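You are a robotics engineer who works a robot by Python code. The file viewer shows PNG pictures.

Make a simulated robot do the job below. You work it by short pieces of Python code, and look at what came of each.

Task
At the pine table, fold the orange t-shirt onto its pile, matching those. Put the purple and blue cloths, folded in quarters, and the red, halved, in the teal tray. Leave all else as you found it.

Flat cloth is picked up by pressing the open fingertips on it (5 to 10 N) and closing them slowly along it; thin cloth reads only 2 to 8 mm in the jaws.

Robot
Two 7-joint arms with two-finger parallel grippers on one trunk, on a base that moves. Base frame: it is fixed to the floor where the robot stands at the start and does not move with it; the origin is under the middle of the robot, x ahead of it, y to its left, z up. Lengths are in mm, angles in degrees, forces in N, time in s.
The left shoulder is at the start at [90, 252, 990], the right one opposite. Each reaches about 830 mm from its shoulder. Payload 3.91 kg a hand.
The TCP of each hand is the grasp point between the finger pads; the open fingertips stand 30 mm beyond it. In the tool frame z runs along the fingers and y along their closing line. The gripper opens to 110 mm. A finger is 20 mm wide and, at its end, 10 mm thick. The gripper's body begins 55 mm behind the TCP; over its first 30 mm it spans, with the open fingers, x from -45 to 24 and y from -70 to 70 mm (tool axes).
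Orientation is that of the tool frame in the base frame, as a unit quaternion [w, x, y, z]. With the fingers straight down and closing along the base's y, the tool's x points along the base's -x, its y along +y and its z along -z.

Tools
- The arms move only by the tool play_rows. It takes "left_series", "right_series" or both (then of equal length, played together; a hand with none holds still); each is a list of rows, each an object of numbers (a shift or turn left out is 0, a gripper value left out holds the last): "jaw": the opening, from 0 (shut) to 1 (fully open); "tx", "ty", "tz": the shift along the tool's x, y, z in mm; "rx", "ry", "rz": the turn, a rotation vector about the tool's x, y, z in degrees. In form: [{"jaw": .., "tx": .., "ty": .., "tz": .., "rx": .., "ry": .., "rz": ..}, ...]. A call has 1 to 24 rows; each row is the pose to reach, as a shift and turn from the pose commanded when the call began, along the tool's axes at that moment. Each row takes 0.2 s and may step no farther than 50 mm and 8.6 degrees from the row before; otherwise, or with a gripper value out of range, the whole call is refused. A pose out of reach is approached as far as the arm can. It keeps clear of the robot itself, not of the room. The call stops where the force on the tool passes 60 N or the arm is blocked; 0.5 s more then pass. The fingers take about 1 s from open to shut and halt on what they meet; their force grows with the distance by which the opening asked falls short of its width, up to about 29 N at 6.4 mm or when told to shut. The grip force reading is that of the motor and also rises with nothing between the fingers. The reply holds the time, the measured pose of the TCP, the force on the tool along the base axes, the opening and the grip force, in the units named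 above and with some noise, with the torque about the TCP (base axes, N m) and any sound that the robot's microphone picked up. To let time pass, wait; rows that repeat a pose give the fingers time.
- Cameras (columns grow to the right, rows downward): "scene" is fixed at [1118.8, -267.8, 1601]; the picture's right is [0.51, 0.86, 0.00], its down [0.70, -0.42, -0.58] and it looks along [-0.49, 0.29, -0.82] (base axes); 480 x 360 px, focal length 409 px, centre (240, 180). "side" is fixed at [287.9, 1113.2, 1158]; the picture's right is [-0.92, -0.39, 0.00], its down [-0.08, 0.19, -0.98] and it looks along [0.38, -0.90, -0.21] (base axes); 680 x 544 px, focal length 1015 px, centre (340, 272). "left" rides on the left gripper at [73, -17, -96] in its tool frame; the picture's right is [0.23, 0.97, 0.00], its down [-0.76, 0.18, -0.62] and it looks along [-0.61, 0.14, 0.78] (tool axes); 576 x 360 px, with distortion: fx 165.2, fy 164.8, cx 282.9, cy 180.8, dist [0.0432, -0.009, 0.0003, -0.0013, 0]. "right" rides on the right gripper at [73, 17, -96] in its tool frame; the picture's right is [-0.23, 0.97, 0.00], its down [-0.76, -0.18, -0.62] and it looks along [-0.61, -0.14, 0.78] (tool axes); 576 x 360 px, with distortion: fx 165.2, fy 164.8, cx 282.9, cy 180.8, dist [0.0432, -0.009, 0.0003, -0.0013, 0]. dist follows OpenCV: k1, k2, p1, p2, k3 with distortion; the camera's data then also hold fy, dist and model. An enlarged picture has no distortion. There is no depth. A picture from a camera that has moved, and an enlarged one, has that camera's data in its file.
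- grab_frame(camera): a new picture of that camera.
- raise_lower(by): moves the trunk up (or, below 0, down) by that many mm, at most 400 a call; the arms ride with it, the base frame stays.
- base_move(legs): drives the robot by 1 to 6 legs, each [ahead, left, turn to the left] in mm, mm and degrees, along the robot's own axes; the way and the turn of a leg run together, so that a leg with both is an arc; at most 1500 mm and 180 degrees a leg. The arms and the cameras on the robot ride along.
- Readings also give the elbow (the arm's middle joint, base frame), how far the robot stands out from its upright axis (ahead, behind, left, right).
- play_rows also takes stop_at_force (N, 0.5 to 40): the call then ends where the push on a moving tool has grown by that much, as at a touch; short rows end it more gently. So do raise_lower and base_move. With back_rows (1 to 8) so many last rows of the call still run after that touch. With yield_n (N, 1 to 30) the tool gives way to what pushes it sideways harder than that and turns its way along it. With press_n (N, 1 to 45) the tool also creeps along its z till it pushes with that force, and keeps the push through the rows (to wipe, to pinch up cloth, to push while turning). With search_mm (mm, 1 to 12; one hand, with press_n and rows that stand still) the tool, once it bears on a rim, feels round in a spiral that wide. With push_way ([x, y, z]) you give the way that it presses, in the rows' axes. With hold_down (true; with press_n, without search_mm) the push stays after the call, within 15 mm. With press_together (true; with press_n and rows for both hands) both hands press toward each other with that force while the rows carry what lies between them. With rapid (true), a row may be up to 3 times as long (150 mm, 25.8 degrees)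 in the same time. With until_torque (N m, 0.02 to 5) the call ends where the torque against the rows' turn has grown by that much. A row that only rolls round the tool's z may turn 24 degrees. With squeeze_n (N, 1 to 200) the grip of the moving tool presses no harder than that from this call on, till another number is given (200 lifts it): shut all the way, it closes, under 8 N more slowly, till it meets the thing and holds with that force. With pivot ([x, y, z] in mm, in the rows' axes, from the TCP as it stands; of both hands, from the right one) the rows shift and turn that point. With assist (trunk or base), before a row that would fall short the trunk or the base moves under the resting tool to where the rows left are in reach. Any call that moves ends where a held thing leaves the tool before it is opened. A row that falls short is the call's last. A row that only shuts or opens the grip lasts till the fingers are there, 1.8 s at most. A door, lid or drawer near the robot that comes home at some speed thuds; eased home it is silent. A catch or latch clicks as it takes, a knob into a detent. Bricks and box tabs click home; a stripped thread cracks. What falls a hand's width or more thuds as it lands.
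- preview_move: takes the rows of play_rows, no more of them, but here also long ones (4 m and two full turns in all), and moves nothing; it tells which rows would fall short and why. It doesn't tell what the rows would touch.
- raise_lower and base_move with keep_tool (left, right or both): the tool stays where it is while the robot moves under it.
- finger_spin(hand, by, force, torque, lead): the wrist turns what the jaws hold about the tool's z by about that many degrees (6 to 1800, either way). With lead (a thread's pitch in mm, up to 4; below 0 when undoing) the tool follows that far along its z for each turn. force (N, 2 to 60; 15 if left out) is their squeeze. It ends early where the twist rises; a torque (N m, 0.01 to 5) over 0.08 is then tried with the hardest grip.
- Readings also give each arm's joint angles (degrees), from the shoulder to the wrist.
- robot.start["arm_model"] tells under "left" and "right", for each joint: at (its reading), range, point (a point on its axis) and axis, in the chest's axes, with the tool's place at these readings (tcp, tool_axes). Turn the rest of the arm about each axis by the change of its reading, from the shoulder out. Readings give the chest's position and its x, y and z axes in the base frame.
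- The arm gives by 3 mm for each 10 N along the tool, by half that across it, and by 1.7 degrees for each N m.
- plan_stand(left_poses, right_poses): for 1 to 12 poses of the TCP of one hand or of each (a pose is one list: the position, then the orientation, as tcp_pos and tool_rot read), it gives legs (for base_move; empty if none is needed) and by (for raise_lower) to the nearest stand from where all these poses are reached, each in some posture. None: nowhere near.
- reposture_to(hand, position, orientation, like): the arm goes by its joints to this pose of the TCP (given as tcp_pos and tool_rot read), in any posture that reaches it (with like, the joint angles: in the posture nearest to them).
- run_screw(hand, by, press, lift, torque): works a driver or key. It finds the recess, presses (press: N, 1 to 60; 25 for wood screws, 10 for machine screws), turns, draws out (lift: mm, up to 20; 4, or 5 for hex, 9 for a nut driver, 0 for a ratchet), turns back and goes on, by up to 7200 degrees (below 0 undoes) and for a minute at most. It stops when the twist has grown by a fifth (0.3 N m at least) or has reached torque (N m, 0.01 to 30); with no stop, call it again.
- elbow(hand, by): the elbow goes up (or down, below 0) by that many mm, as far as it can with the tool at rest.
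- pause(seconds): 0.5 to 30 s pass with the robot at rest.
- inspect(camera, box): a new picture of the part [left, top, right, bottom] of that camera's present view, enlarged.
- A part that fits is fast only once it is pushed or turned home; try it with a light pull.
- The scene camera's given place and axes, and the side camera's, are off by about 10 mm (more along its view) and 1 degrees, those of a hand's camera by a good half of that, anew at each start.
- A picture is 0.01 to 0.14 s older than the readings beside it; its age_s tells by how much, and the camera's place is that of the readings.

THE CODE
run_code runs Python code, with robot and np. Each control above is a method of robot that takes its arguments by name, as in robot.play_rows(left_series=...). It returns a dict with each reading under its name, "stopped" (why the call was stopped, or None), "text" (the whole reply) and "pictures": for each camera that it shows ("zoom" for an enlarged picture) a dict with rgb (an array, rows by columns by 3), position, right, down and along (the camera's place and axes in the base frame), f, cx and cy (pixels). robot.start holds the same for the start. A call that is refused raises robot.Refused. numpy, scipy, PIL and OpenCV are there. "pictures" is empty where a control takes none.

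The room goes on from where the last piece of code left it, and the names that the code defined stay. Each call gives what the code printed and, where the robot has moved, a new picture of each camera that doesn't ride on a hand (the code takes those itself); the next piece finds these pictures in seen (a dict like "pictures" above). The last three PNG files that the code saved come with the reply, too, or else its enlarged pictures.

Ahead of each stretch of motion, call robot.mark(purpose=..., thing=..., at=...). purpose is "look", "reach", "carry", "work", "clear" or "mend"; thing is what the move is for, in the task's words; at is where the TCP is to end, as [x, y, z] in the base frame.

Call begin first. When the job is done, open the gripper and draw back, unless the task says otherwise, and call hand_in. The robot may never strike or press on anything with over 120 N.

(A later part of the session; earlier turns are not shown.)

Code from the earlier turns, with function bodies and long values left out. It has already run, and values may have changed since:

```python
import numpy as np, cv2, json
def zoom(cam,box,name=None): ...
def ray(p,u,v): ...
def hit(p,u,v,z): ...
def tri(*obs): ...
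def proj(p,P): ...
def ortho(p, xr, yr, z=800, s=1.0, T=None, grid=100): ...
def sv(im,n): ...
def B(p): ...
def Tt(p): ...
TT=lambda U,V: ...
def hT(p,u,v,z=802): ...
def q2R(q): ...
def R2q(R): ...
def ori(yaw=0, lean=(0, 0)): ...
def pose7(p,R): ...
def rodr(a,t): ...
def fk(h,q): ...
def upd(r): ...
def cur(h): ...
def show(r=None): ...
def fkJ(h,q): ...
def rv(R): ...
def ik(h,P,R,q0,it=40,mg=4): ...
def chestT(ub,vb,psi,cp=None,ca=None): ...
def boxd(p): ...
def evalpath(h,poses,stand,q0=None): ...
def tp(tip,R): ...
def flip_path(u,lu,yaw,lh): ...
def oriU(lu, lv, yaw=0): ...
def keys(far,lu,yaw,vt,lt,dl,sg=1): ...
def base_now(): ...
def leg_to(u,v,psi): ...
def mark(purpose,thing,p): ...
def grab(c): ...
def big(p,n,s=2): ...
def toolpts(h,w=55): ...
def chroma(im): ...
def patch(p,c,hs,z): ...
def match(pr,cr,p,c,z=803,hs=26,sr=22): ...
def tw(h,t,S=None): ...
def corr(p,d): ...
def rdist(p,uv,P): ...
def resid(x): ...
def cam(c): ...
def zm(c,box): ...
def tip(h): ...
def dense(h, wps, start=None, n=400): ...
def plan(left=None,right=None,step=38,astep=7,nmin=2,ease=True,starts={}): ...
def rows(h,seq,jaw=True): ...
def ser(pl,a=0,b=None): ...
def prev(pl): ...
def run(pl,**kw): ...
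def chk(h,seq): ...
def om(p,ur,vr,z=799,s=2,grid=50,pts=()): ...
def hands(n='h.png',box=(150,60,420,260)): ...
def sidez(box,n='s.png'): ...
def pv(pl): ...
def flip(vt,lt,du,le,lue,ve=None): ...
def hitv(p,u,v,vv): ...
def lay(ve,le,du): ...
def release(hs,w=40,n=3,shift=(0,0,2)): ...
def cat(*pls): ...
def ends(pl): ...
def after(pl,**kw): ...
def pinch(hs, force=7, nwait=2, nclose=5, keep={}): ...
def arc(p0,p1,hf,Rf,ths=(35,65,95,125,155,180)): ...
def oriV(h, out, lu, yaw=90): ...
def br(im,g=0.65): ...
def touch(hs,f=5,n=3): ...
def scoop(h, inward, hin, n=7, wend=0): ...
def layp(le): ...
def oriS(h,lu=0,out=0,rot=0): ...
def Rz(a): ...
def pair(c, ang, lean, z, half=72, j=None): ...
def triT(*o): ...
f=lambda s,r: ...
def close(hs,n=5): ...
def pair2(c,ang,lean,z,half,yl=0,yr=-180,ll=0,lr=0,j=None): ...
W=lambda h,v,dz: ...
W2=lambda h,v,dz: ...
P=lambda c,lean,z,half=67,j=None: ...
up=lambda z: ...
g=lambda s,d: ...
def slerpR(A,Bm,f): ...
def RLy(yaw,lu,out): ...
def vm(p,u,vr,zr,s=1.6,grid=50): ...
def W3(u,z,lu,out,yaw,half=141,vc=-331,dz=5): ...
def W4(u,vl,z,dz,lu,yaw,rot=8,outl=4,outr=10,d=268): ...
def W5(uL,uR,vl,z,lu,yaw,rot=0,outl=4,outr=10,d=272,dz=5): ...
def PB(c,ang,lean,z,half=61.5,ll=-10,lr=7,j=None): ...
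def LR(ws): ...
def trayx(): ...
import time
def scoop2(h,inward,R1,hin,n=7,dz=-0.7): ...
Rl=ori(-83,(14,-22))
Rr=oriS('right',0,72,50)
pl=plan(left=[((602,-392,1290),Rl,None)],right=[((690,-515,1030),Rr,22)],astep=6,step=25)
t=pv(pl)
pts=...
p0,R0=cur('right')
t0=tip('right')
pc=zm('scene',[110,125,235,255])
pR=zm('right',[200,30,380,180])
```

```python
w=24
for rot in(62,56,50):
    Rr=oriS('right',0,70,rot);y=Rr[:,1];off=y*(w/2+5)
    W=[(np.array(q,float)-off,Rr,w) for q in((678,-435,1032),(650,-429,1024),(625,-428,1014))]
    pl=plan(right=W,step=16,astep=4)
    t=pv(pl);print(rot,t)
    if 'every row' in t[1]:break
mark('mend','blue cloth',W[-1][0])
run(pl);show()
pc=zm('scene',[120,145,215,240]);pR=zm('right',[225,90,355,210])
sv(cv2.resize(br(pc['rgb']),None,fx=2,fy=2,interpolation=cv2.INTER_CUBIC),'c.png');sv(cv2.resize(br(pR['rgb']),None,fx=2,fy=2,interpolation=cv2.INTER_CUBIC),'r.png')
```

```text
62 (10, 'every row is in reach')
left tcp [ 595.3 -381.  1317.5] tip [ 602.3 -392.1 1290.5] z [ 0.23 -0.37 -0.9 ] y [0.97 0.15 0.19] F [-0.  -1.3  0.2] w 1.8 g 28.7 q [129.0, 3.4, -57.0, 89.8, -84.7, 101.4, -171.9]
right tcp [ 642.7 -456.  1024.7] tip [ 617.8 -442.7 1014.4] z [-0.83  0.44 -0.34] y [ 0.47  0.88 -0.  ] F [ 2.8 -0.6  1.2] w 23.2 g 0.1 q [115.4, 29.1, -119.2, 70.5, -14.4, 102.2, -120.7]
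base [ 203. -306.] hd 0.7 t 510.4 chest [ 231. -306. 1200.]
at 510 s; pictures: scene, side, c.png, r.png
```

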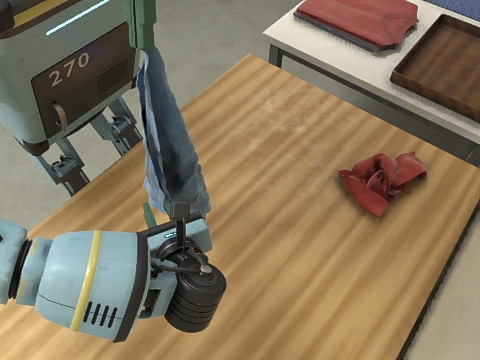

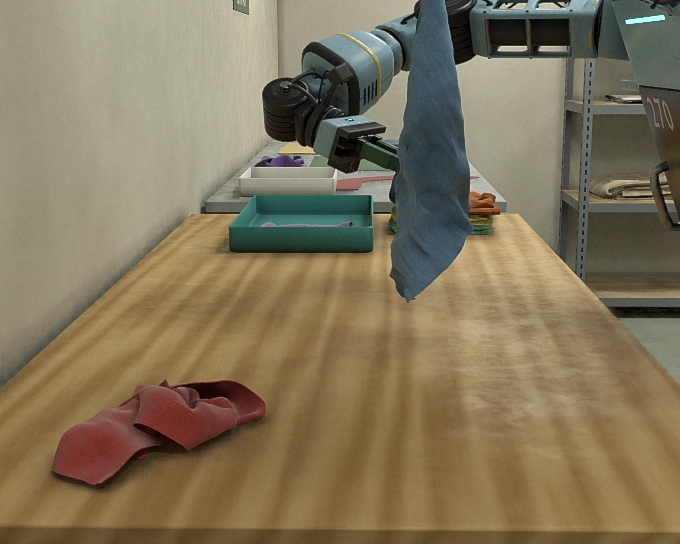

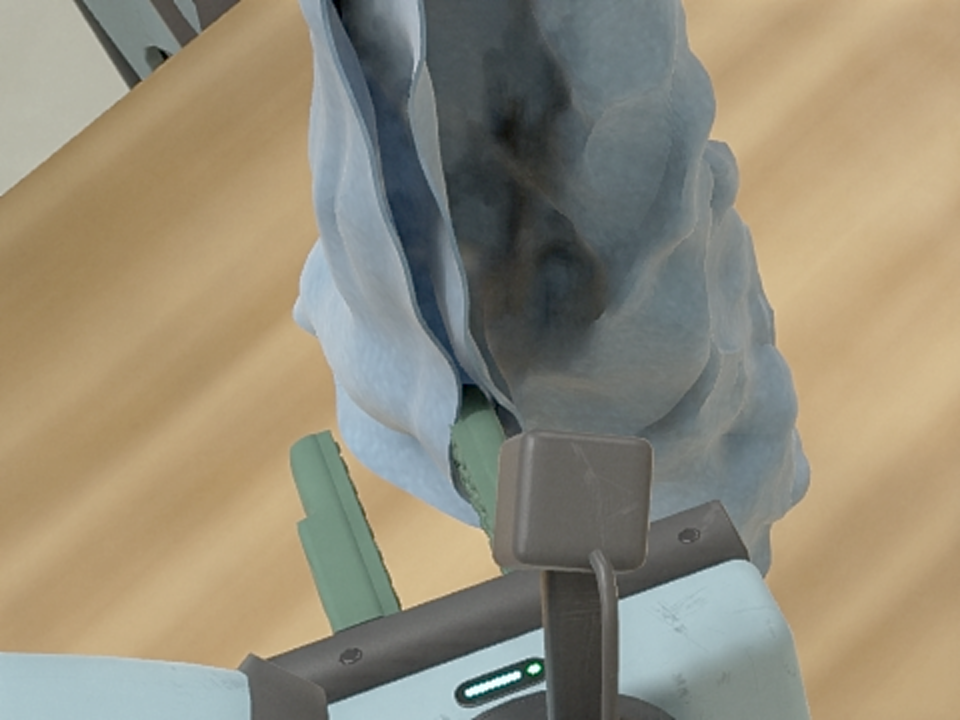

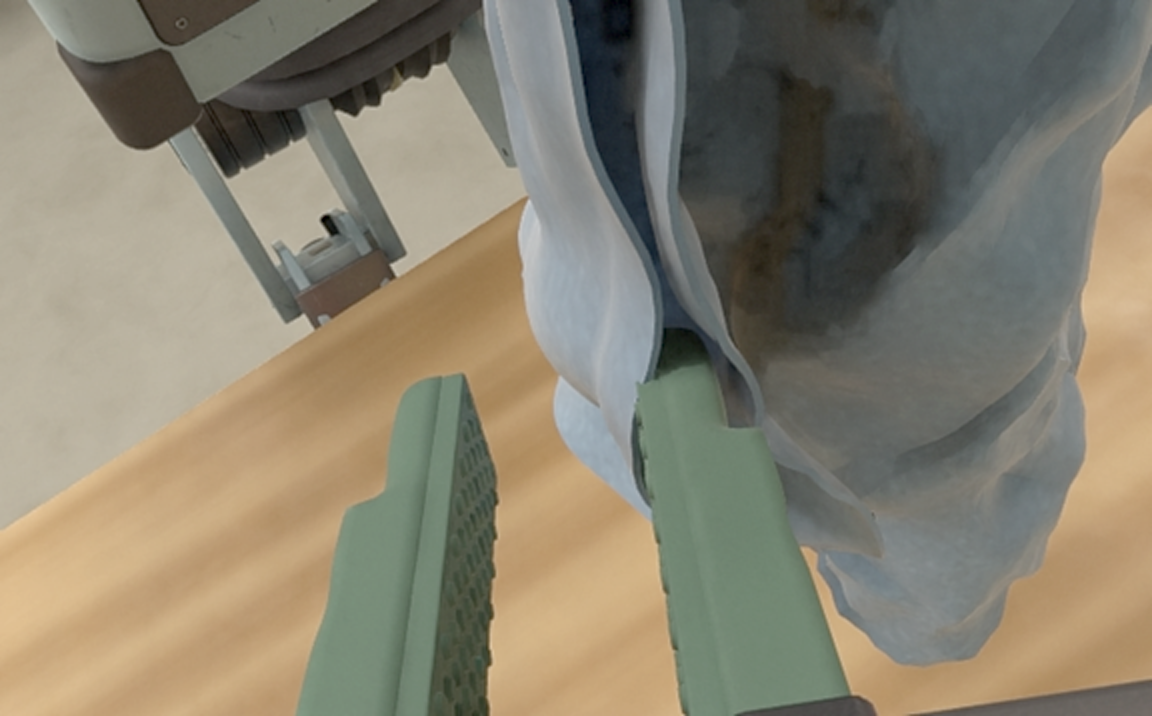

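```python
t0=tip('right');Rr=cur('right')[1];y=Rr[:,1];d=np.array([-9,1,-2.])
seq=[(t0+d*.6,24),(t0+d,24),(t0+d+y*2,16),(t0+d+y*5,8),(t0+d+y*7,0),(t0+d+y*7,0),(t0+d+y*7,0)]
run({'right':[(p-30*Rr[:,2],Rr,w) for p,w in seq]});show()
pc=zm('scene',[120,145,215,240]);pR=zm('right',[225,90,355,210])
sv(cv2.resize(br(pR['rgb']),None,fx=2,fy=2,interpolation=cv2.INTER_CUBIC),'r.png');sv(cv2.resize(br(pc['rgb']),None,fx=1.5,fy=1.5,interpolation=cv2.INTER_CUBIC),'c.png')
```

```text
left tcp [ 595.3 -381.  1317.5] tip [ 602.3 -392.1 1290.5] z [ 0.23 -0.37 -0.9 ] y [0.97 0.15 0.19] F [ 0.1 -1.1  0.2] w 1.8 g 29.0 q [129.0, 3.4, -57.0, 89.8, -84.7, 101.4, -171.9]
right tcp [ 636.9 -448.8 1022.7] tip [ 612.  -435.6 1012.4] z [-0.83  0.44 -0.34] y [ 0.47  0.88 -0.  ] F [ 3.  -0.8  0.9] w 1.8 g 28.8 q [116.1, 28.7, -120.4, 72.3, -13.6, 100.4, -120.9]
base [ 203. -306.] hd 0.7 t 512.8 chest [ 231. -306. 1201.]
at 513 s; pictures: scene, side, r.png, c.png
```

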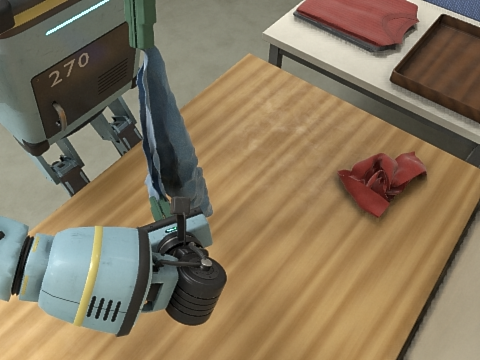

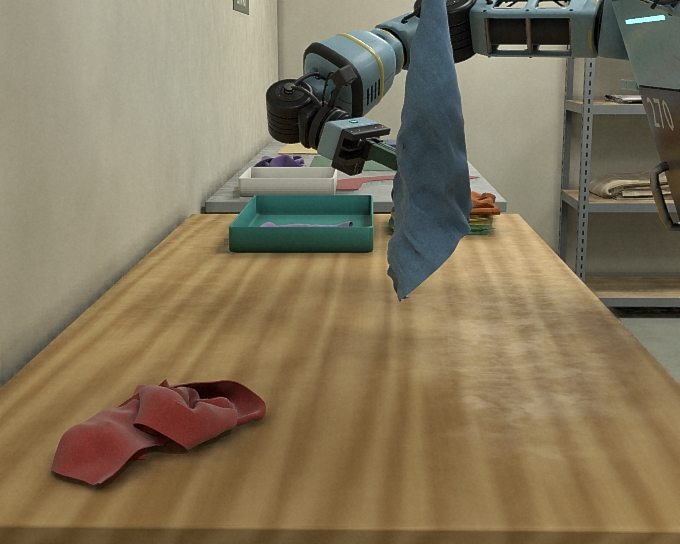

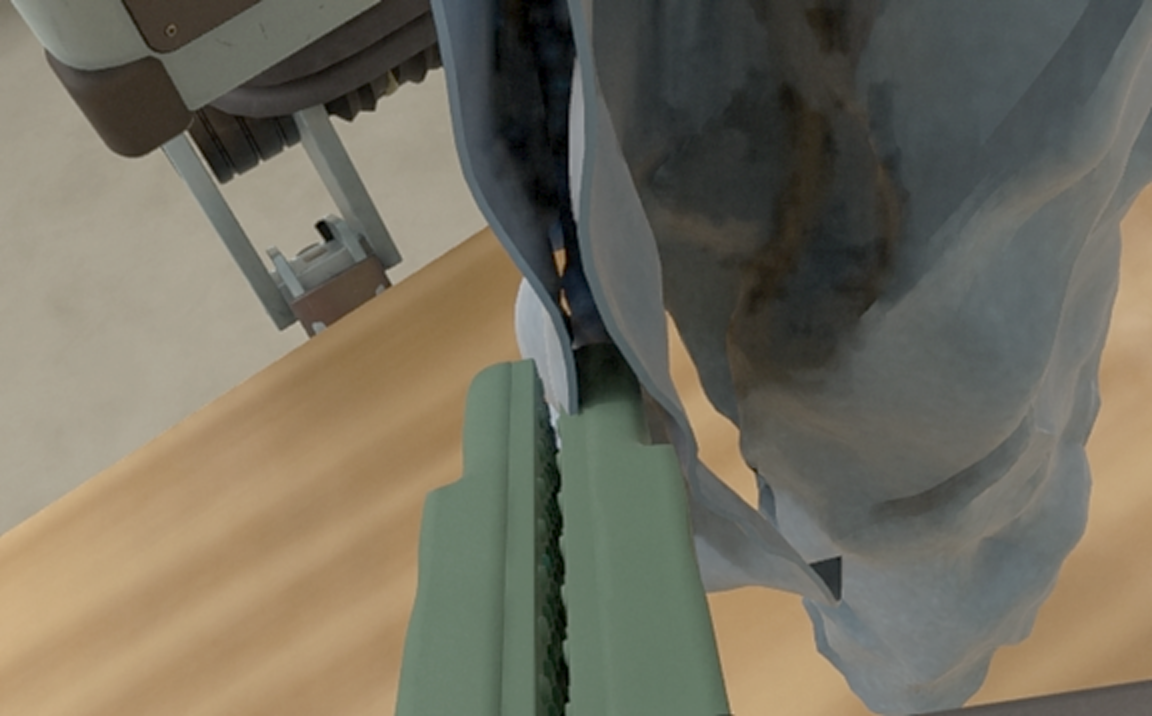

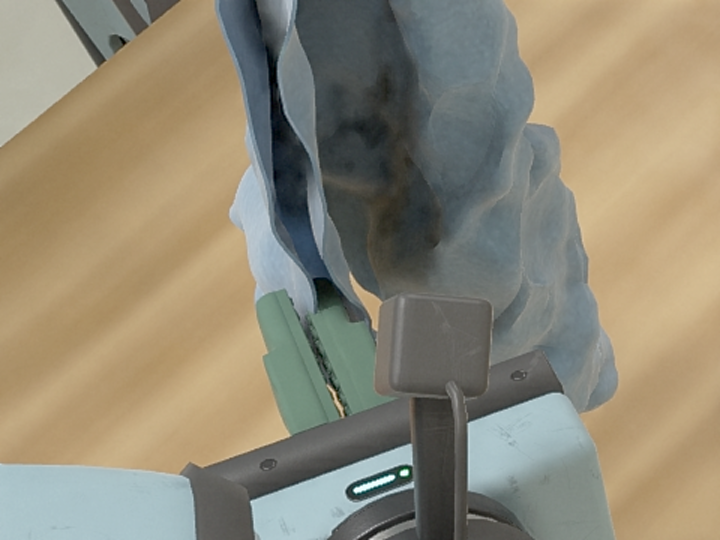

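```python
vc=-370
Lw=[((625,-335,1272),ori(-20,(14,-22)),None),((690,-270,1235),ori(40,(16,-20)),None),((780,vc+137,1200),oriS('left',20,20),None)]
Rw=[((630,-478,1050),oriS('right',0,68,42),None),((690,-505,1115),oriS('right',8,52,18),None),((780,vc-137,1205),oriS('right',20,32),None)]
pl=plan(left=Lw,right=Rw,step=30,astep=8.2)
dd=[np.linalg.norm((a[0]+30*a[1][:,2])-(b[0]+30*b[1][:,2])) for a,b in zip(pl['left'],pl['right'])];print(np.round(dd))
t=pv(pl);print(t)
if 'every row' in t[1] and max(dd)<286:
    mark('mend','blue cloth',(780,vc-137,1205))
    run(pl);show()
    time.sleep(1)
    pc=cam('scene');big(pc,'c.png',2);hands('h.png',(190,70,390,220))
```

```text
[281. 278. 276. 273. 271. 268. 266. 265. 263. 262. 262. 262. 263. 264.
 264. 264. 263. 264. 266. 268. 272. 274.]
(22, 'every row is in reach')
left tcp [ 770.8 -223.2 1225.4] tip [ 780.4 -233.5 1198.9] z [ 0.32 -0.34 -0.88] y [-0.94 -0.   -0.34] F [-0.  -1.3  0.5] w 1.8 g 28.9 q [120.3, 25.9, -69.6, 84.6, -89.4, 87.9, -33.7]
right tcp [ 770.9 -523.6 1229.6] tip [ 779.7 -507.6 1205.8] z [ 0.29  0.53 -0.79] y [ 0.94 -0.    0.35] F [-0.1 -0.2  0.9] w 1.8 g 28.7 q [150.7, 47.1, -117.9, 87.7, -46.5, 61.1, -64.0]
base [ 203. -306.] hd 0.7 t 517.7 chest [ 231. -306. 1201.]
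at 519 s; pictures: scene, side, c.png, h.png
```

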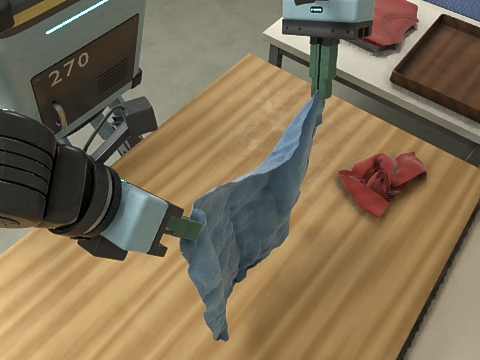

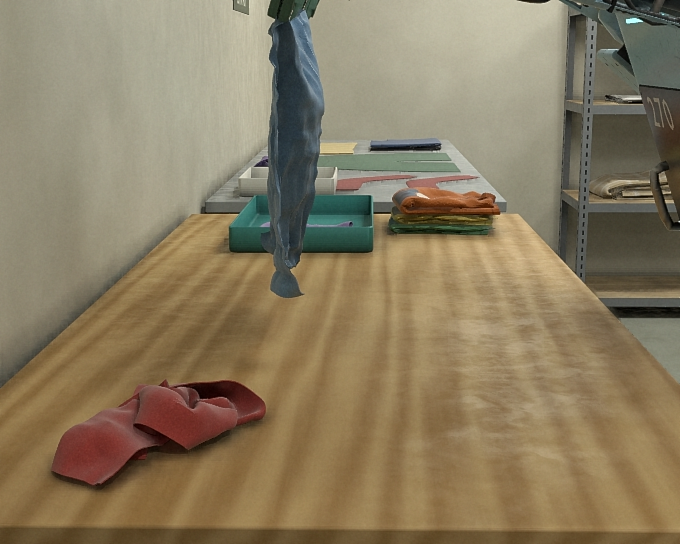

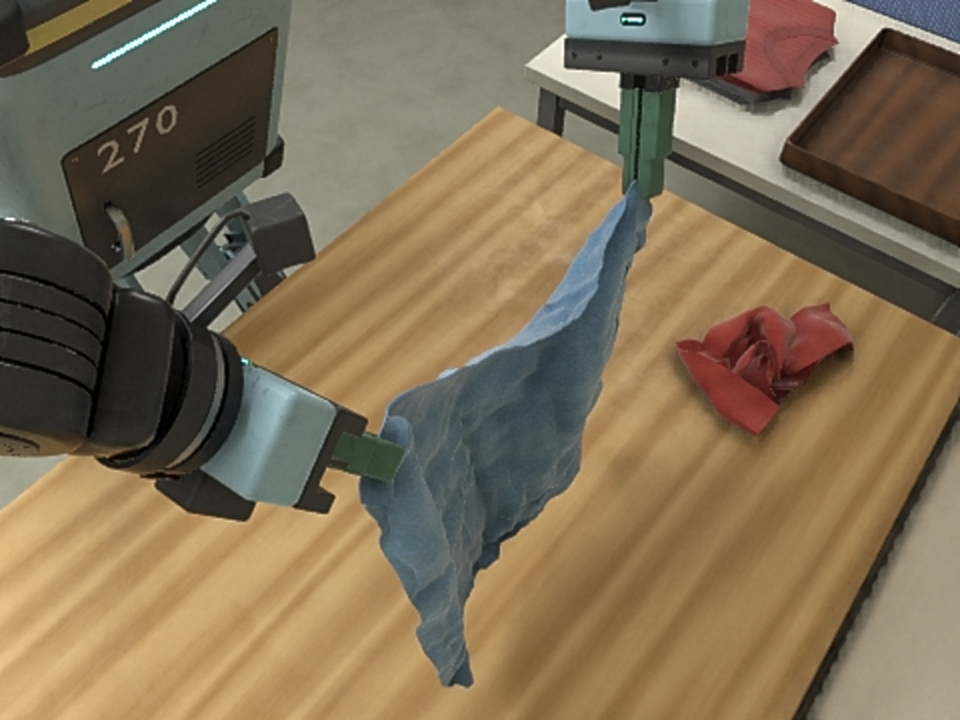

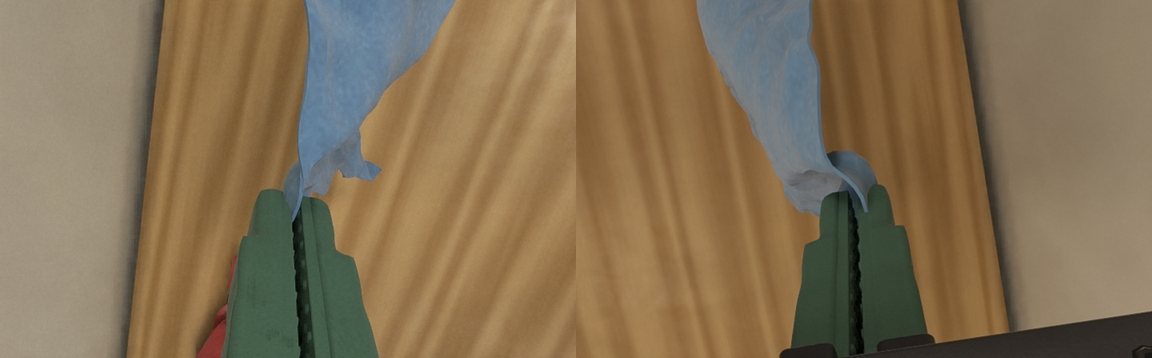

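```python
pc=zm('scene',[150,70,350,355]);pS=zm('side',[220,0,380,310]);pL=cam('left');pR=cam('right')
sv(np.hstack([br(vm(pc,780,(-580,-160),(790,1260),s=1.6)),br(vm(pR,775,(-580,-160),(790,1260),s=1.6))]),'v.png');sv(br(pS['rgb'],.55),'s.png');sv(np.vstack([pL['rgb'],pR['rgb']]),'h.png')
```

```text
at 521 s; pictures: v.png, s.png, h.png
```

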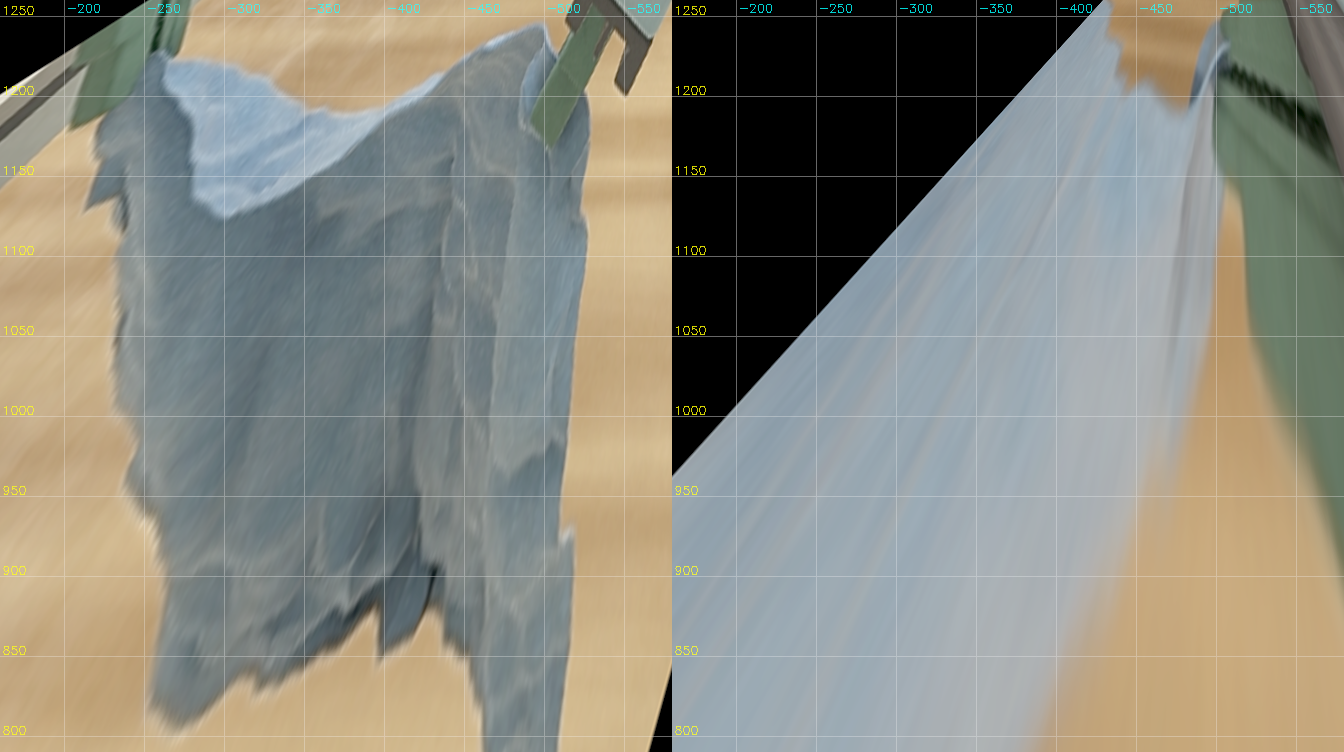

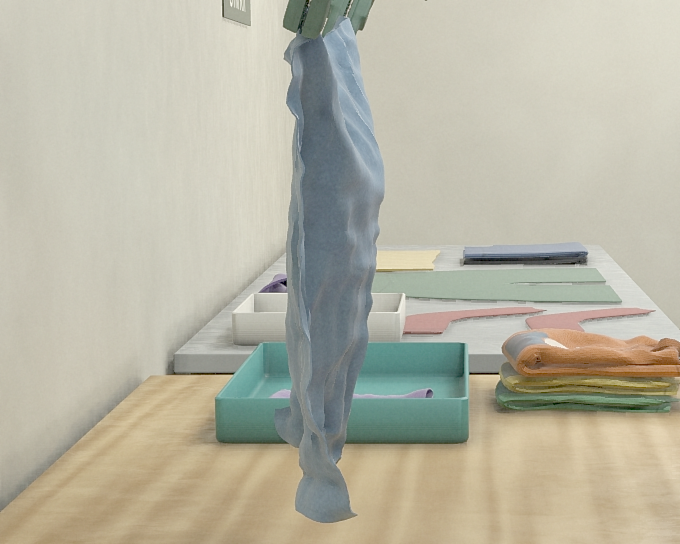

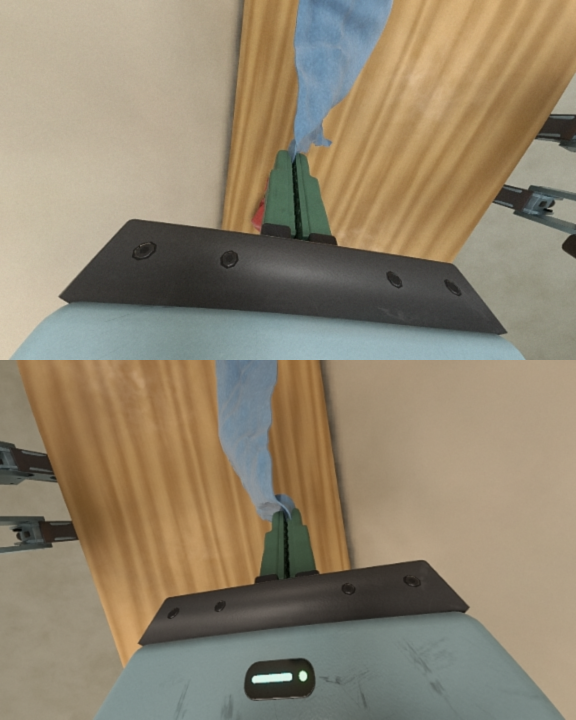

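```python
pl=plan(left=[((850,vc+149,1185),oriS('left',24,20),None)],right=[((850,vc-149,1190),oriS('right',24,20),None)],step=18,astep=4)
t=pv(pl);print(t)
mark('work','blue cloth',(850,vc,1185))
run(pl);show()
time.sleep(.8)
pc=zm('scene',[190,90,400,360]);pS=zm('side',[170,0,330,320]);a_,b_=hands('h.png',(190,30,390,220))
sv(cv2.resize(br(pc['rgb']),None,fx=2,fy=2,interpolation=cv2.INTER_CUBIC),'c.png');sv(br(pS['rgb'],.55),'s.png')
```

```text
(5, 'every row is in reach')
left tcp [ 837.4 -209.6 1210.7] tip [ 848.8 -219.9 1185. ] z [ 0.38 -0.34 -0.86] y [-0.91  0.   -0.41] F [ 0.1 -1.2  0.4] w 1.8 g 28.9 q [118.7, 22.2, -70.8, 70.9, -93.5, 82.9, -45.6]
right tcp [ 838.1 -529.5 1214.9] tip [ 849.5 -519.3 1189.1] z [ 0.38  0.34 -0.86] y [0.92 0.   0.4 ] F [-1.1 -0.2  0.6] w 1.8 g 28.6 q [147.3, 36.3, -120.4, 74.2, -54.3, 62.0, -64.5]
base [ 203. -306.] hd 0.7 t 522.1 chest [ 230. -306. 1201.]
at 523 s; pictures: scene, side, h.png, c.png, s.png
```

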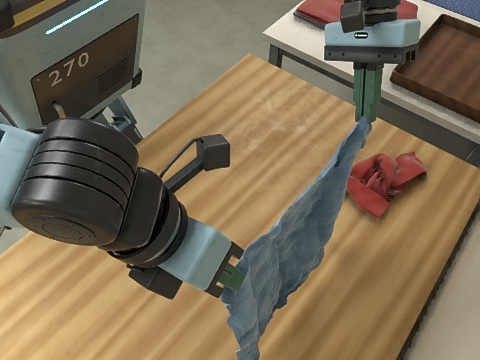

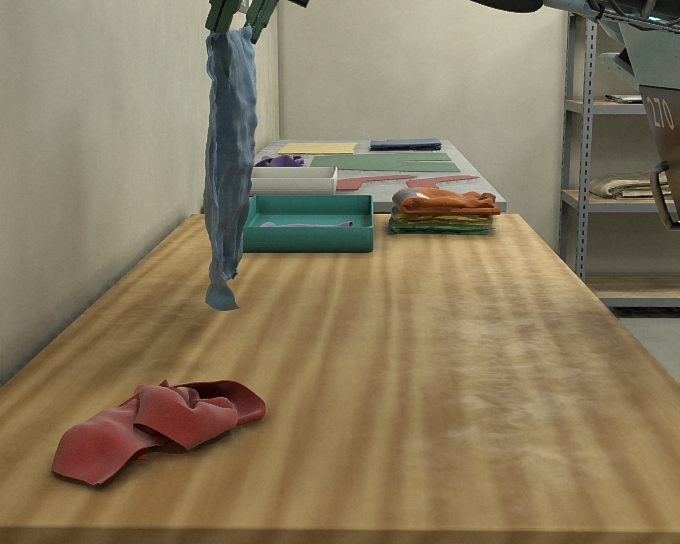

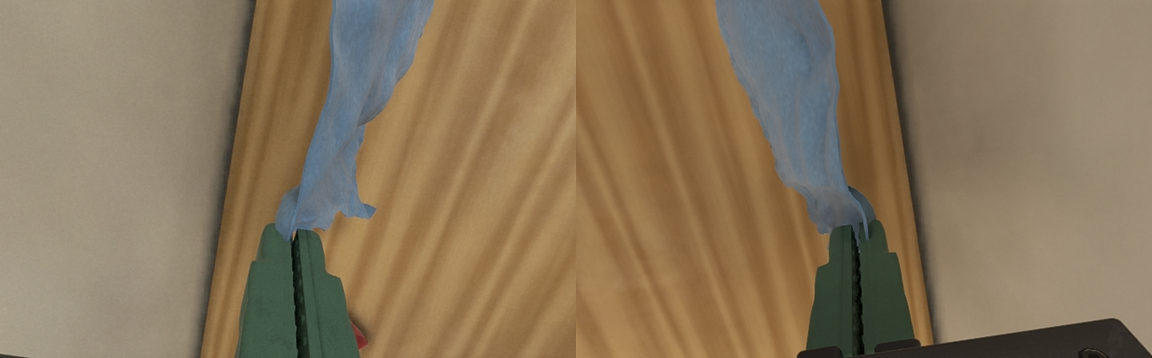

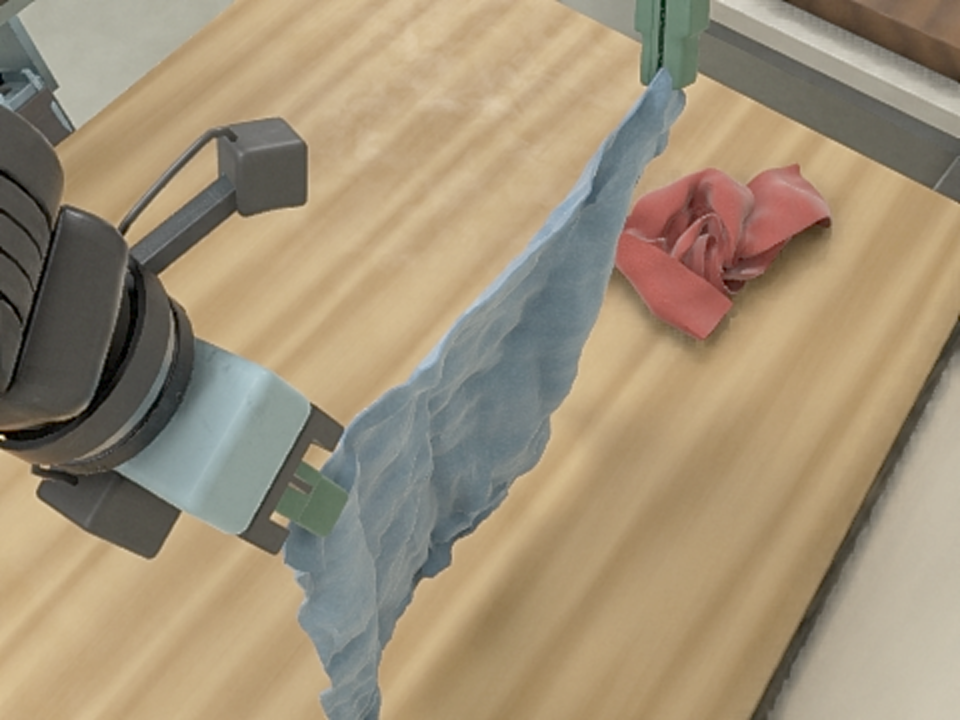

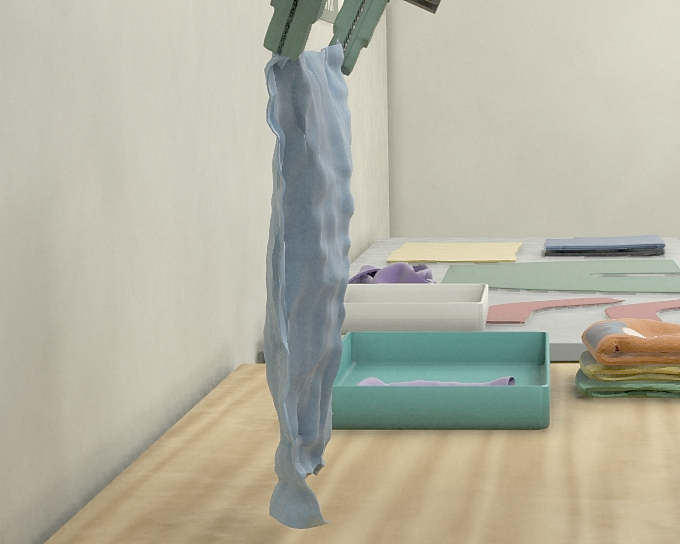

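```python
hw=152
def prS(u,z,lu,out=20,hw=hw,vc=vc,j=None,dul=0,dur=0): return ((u+dul,vc+hw,z),oriS('left',lu,out),j),((u+dur,vc-hw,z+5),oriS('right',lu,out),j)
ws=[prS(832,1142,22),prS(760,1078,18),prS(640,992,12),prS(522,922,6)]
pl=plan(**LR(ws),step=30)
t=pv(pl);print(t)
if 'every row' in t[1]:
    mark('work','blue cloth',(522,vc,922))
    run(pl);show()
    pc=zm('scene',[90,110,350,350]);pS=zm('side',[220,170,560,380]);pL=cam('left');pR=cam('right')
    sv(br(om(pc,(480,900),(-590,-150),z=802,s=2)),'o.png');sv(br(pS['rgb']),'s.png');sv(np.vstack([pL['rgb'],pR['rgb']]),'h.png')
```

```text
(16, 'every row is in reach')
left tcp [ 518.6 -208.8  950.9] tip [ 521.5 -219.   922.9] z [ 0.1  -0.34 -0.93] y [-0.99 -0.   -0.1 ] F [ 0.3 -0.9  0.6] w 1.8 g 28.7 q [90.5, 45.1, -85.0, 139.6, -112.6, 74.9, 2.2]
right tcp [ 519.2 -531.   954.6] tip [ 522.2 -520.7  926.6] z [ 0.1   0.34 -0.93] y [ 0.99 -0.    0.1 ] F [-0.4 -0.8  1. ] w 1.8 g 28.9 q [125.5, 73.2, -122.2, 143.3, -100.3, 55.2, -20.4]
base [ 203. -306.] hd 0.7 t 529.2 chest [ 230. -306. 1202.]
at 529 s; pictures: scene, side, o.png, s.png, h.png
```

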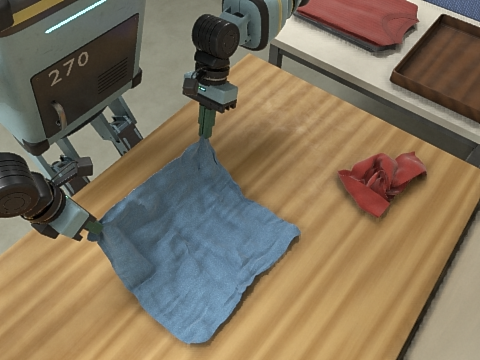

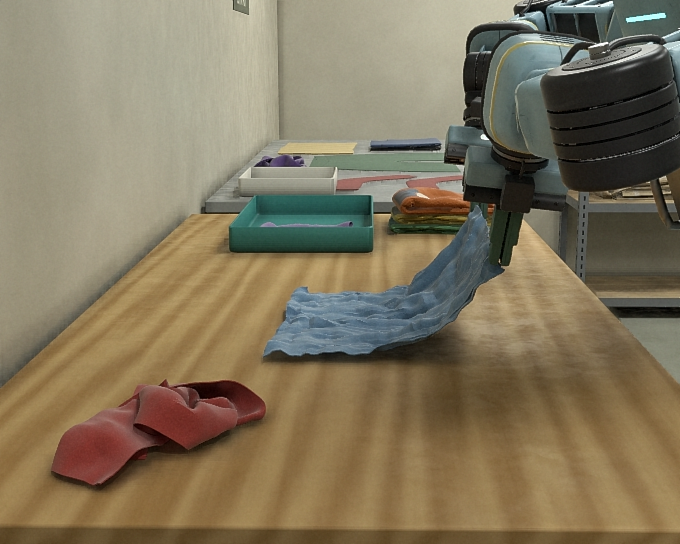

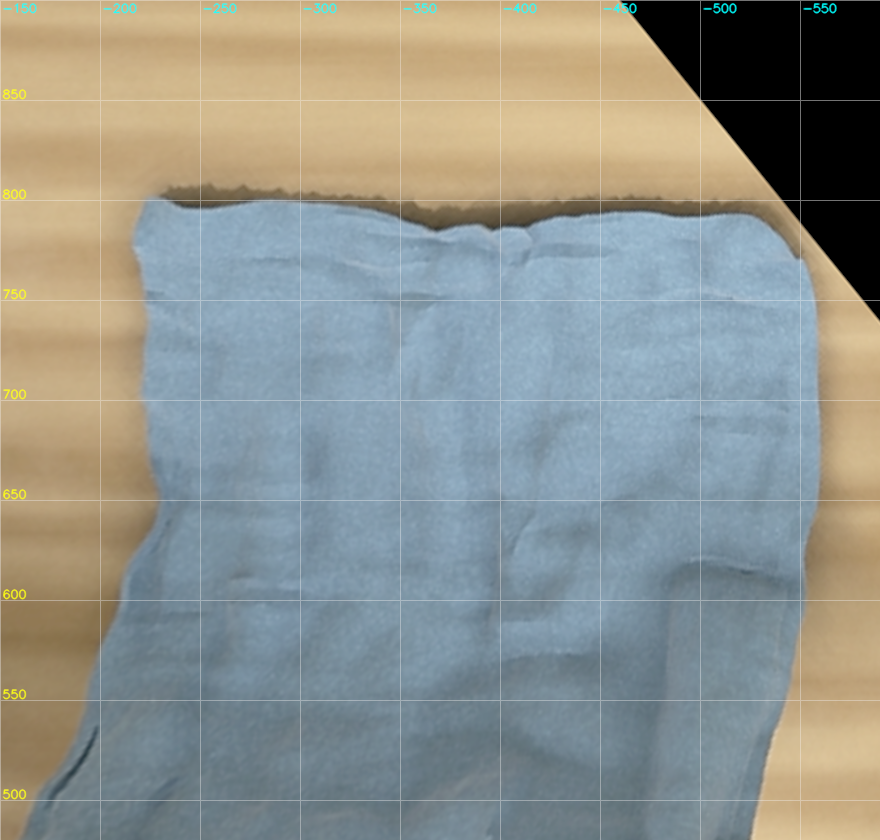

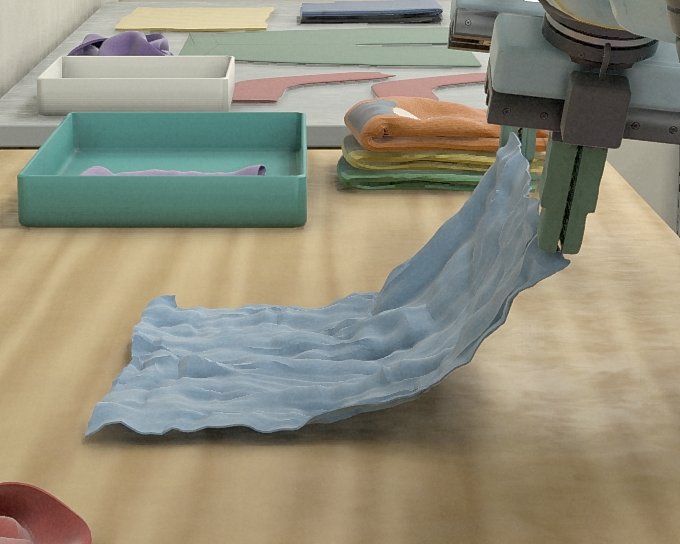

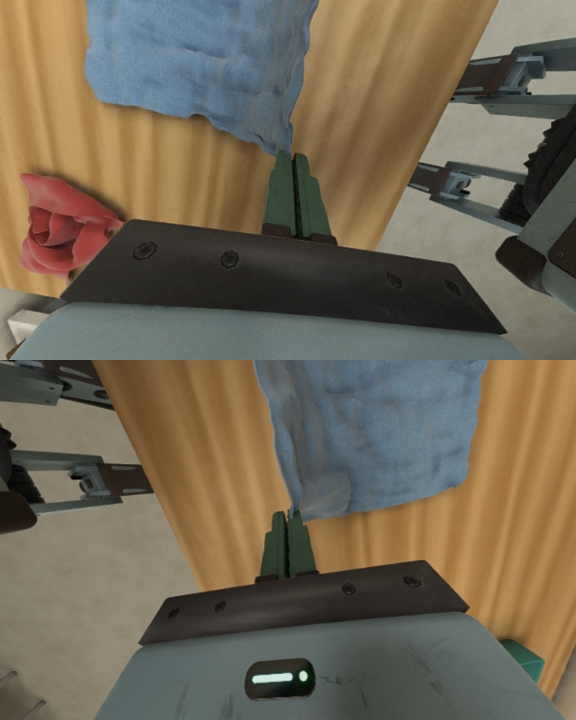

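```python
c1=zm('scene',[80,200,190,310]);c2=zm('scene',[170,125,260,215]);a_,b_=hands('h.png',(220,70,400,200));s1=zm('side',[390,190,530,360])
sv(cv2.resize(np.hstack([br(c1['rgb']),br(c2['rgb'])]),None,fx=1.5,fy=1.5,interpolation=cv2.INTER_CUBIC),'c.png');sv(br(s1['rgb']),'s.png')
```

```text
at 530 s; pictures: h.png, c.png, s.png
```

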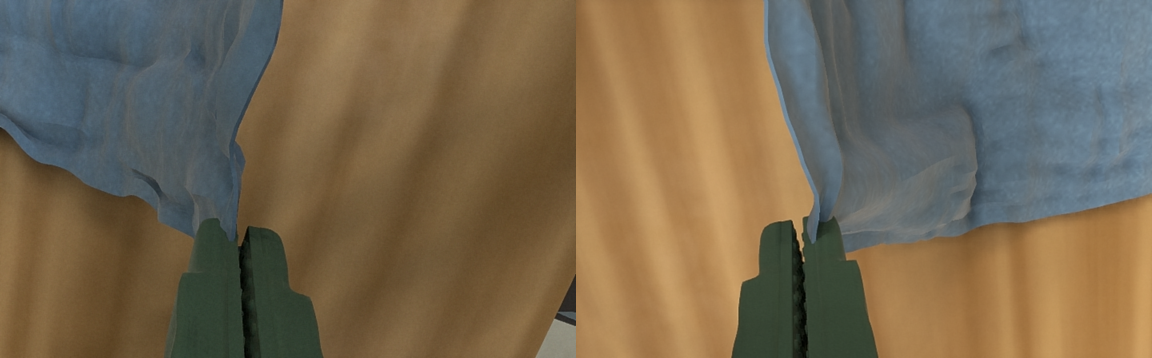

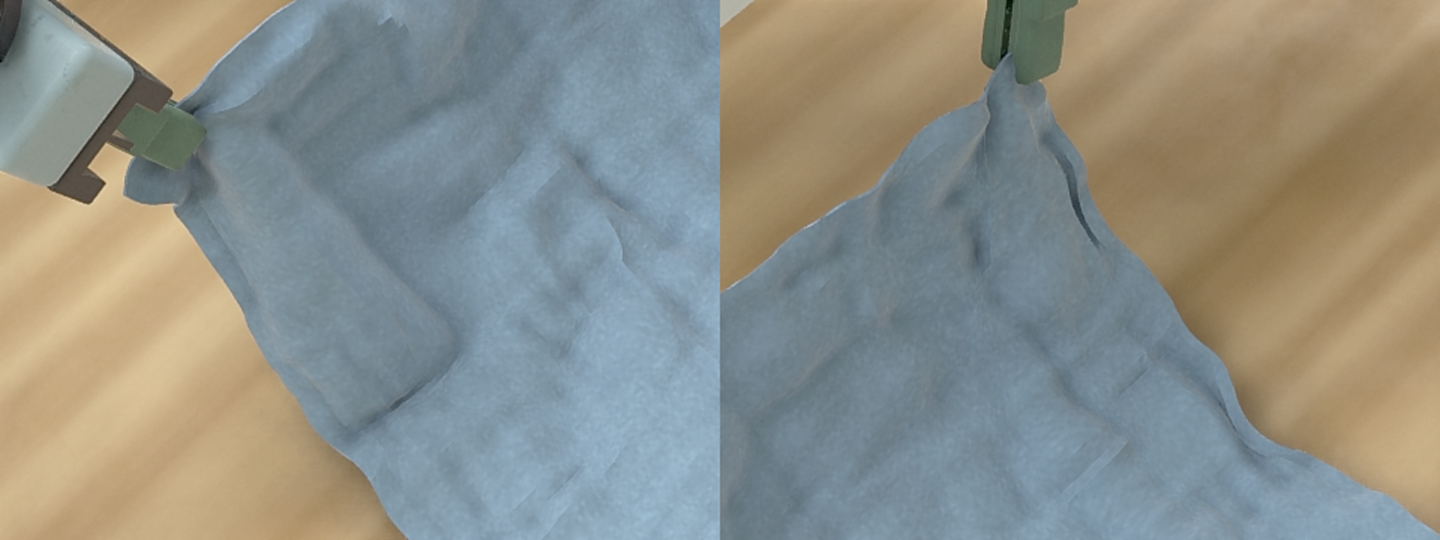

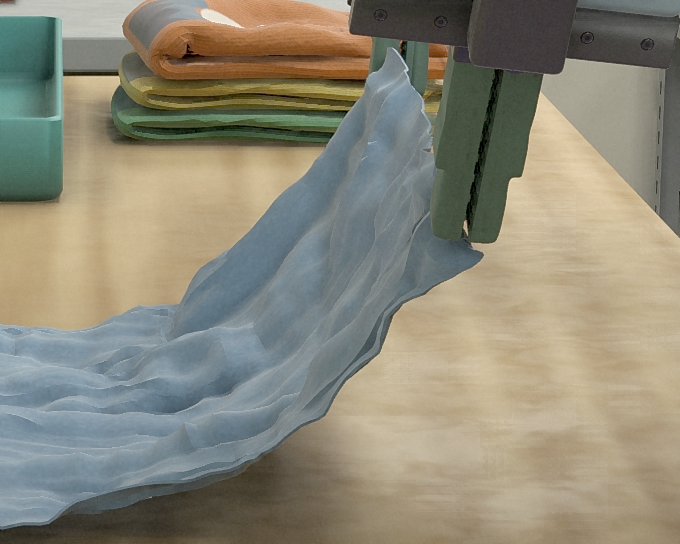

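```python
ws=[prS(605,930,0,hw=151,vc=-378,dul=2,dur=-2),prS(690,915,-8,hw=150,vc=-387,dul=5,dur=-5),prS(748,870,-14,hw=149,vc=-392,dul=8,dur=-8),prS(772,832,-18,hw=148,vc=-393,dul=9,dur=-9)]
pl=plan(**LR(ws),step=30)
t=pv(pl);print(t)
if 'every row' in t[1]:
    mark('work','blue cloth',(778,-393,818))
    run(pl);show()
    pc=zm('scene',[110,140,350,355]);pS=zm('side',[230,230,470,380]);a_,b_=hands('h.png',(190,70,400,220))
    sv(br(om(pc,(570,860),(-590,-170),z=802,s=2)),'o.png');sv(br(pS['rgb']),'s.png')
```

```text
(12, 'every row is in reach')
left tcp [ 790.5 -235.1  859. ] tip [ 781.9 -245.4  832.2] z [-0.29 -0.34 -0.89] y [-0.95  0.    0.31] F [ 0.1 -1.   0.8] w 1.8 g 29.0 q [92.5, 3.6, -80.7, 31.4, -80.2, 85.8, -63.1]
right tcp [ 771.4 -550.4  864.1] tip [ 762.8 -540.2  837.3] z [-0.29  0.34 -0.89] y [ 0.95  0.   -0.31] F [ 0.  -0.5  1.2] w 1.8 g 29.2 q [104.2, 30.3, -112.1, 53.5, -52.8, 76.7, -72.5]
base [ 203. -306.] hd 0.7 t 532.8 chest [ 231. -306. 1201.]
at 533 s; pictures: scene, side, h.png, o.png, s.png
```

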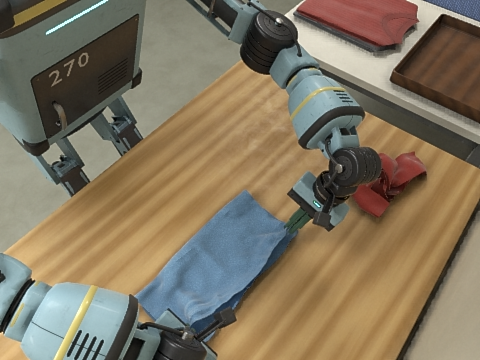

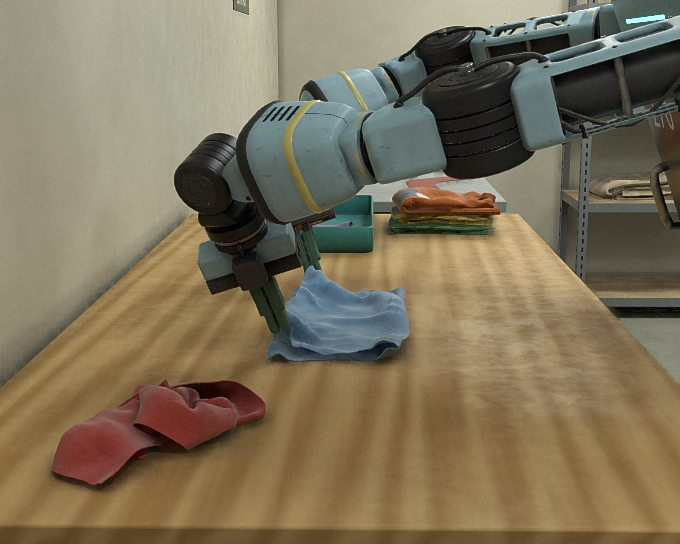

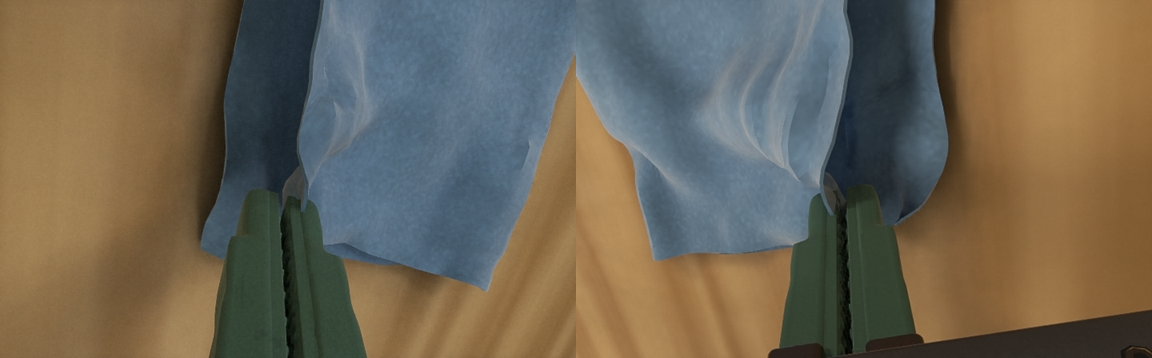

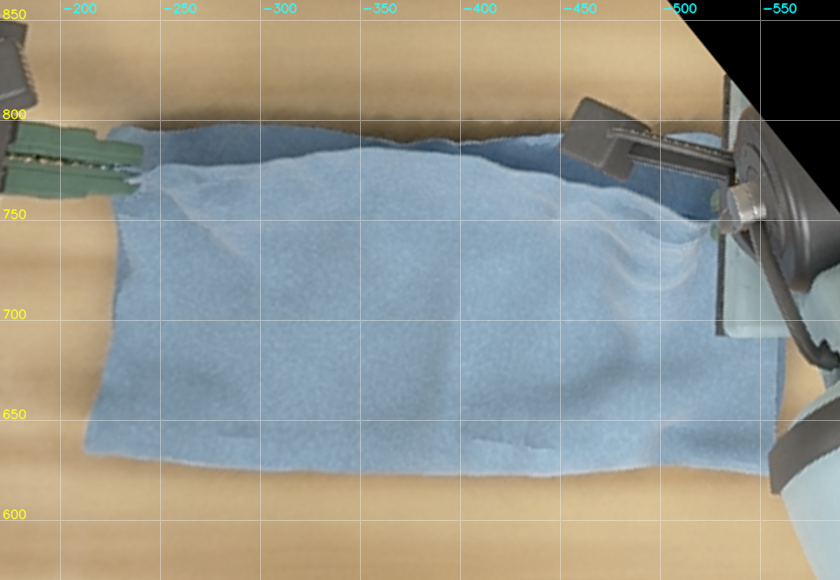

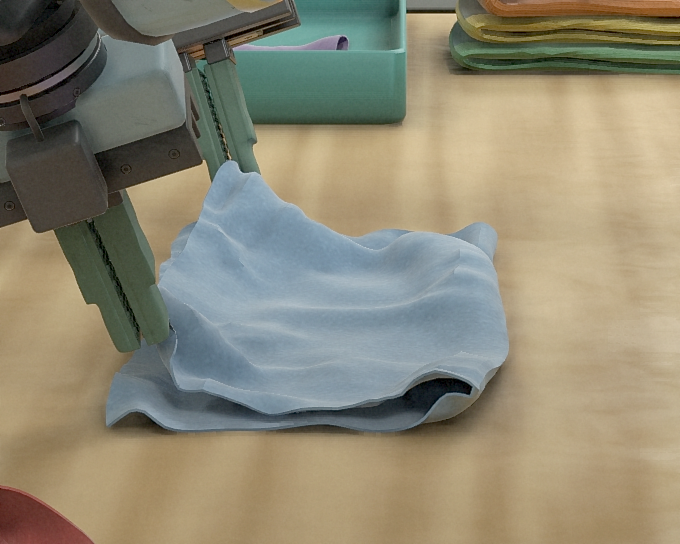

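```python
w1=prS(779,817,-18,hw=148,vc=-393,dul=9,dur=-8)
pl=plan(**LR([w1]),step=10,ease=False)
pl=after(pl,**LR([prS(781,818,-18,hw=148,vc=-393,dul=9,dur=-8,j=18)]),nmin=3,ease=False)
pl=after(pl,**LR([prS(805,830,-16,hw=152,vc=-393,dul=9,dur=-8,j=20),prS(812,885,-8,hw=165,vc=-393,dul=9,dur=-8,j=30)]),step=22)
t=pv(pl);print(t)
if 'every row' in t[1]:
    mark('clear','blue cloth',(812,-393,885))
    run(pl);show()
    pc=zm('scene',[110,140,350,355]);pS=zm('side',[230,250,450,380]);a_,b_=hands('h.png',(190,90,420,260))
    sv(np.hstack([br(om(pc,(590,840),(-590,-180),z=803,s=2)),br(om(a_,(590,840),(-340,-180),z=803,s=2)),br(om(b_,(590,840),(-600,-440),z=808,s=2))]),'o.png');sv(br(pS['rgb']),'s.png')
```

```text
(10, 'left hand would fall short: row 6, 7 (row 6: the arm is stretched; short by 12.0 mm and 1.0 degrees; another posture of the arm reaches the last pose; with assist the robot looks for a place from which the rows are in reach)')
at 533 s; pictures: scene, side
```

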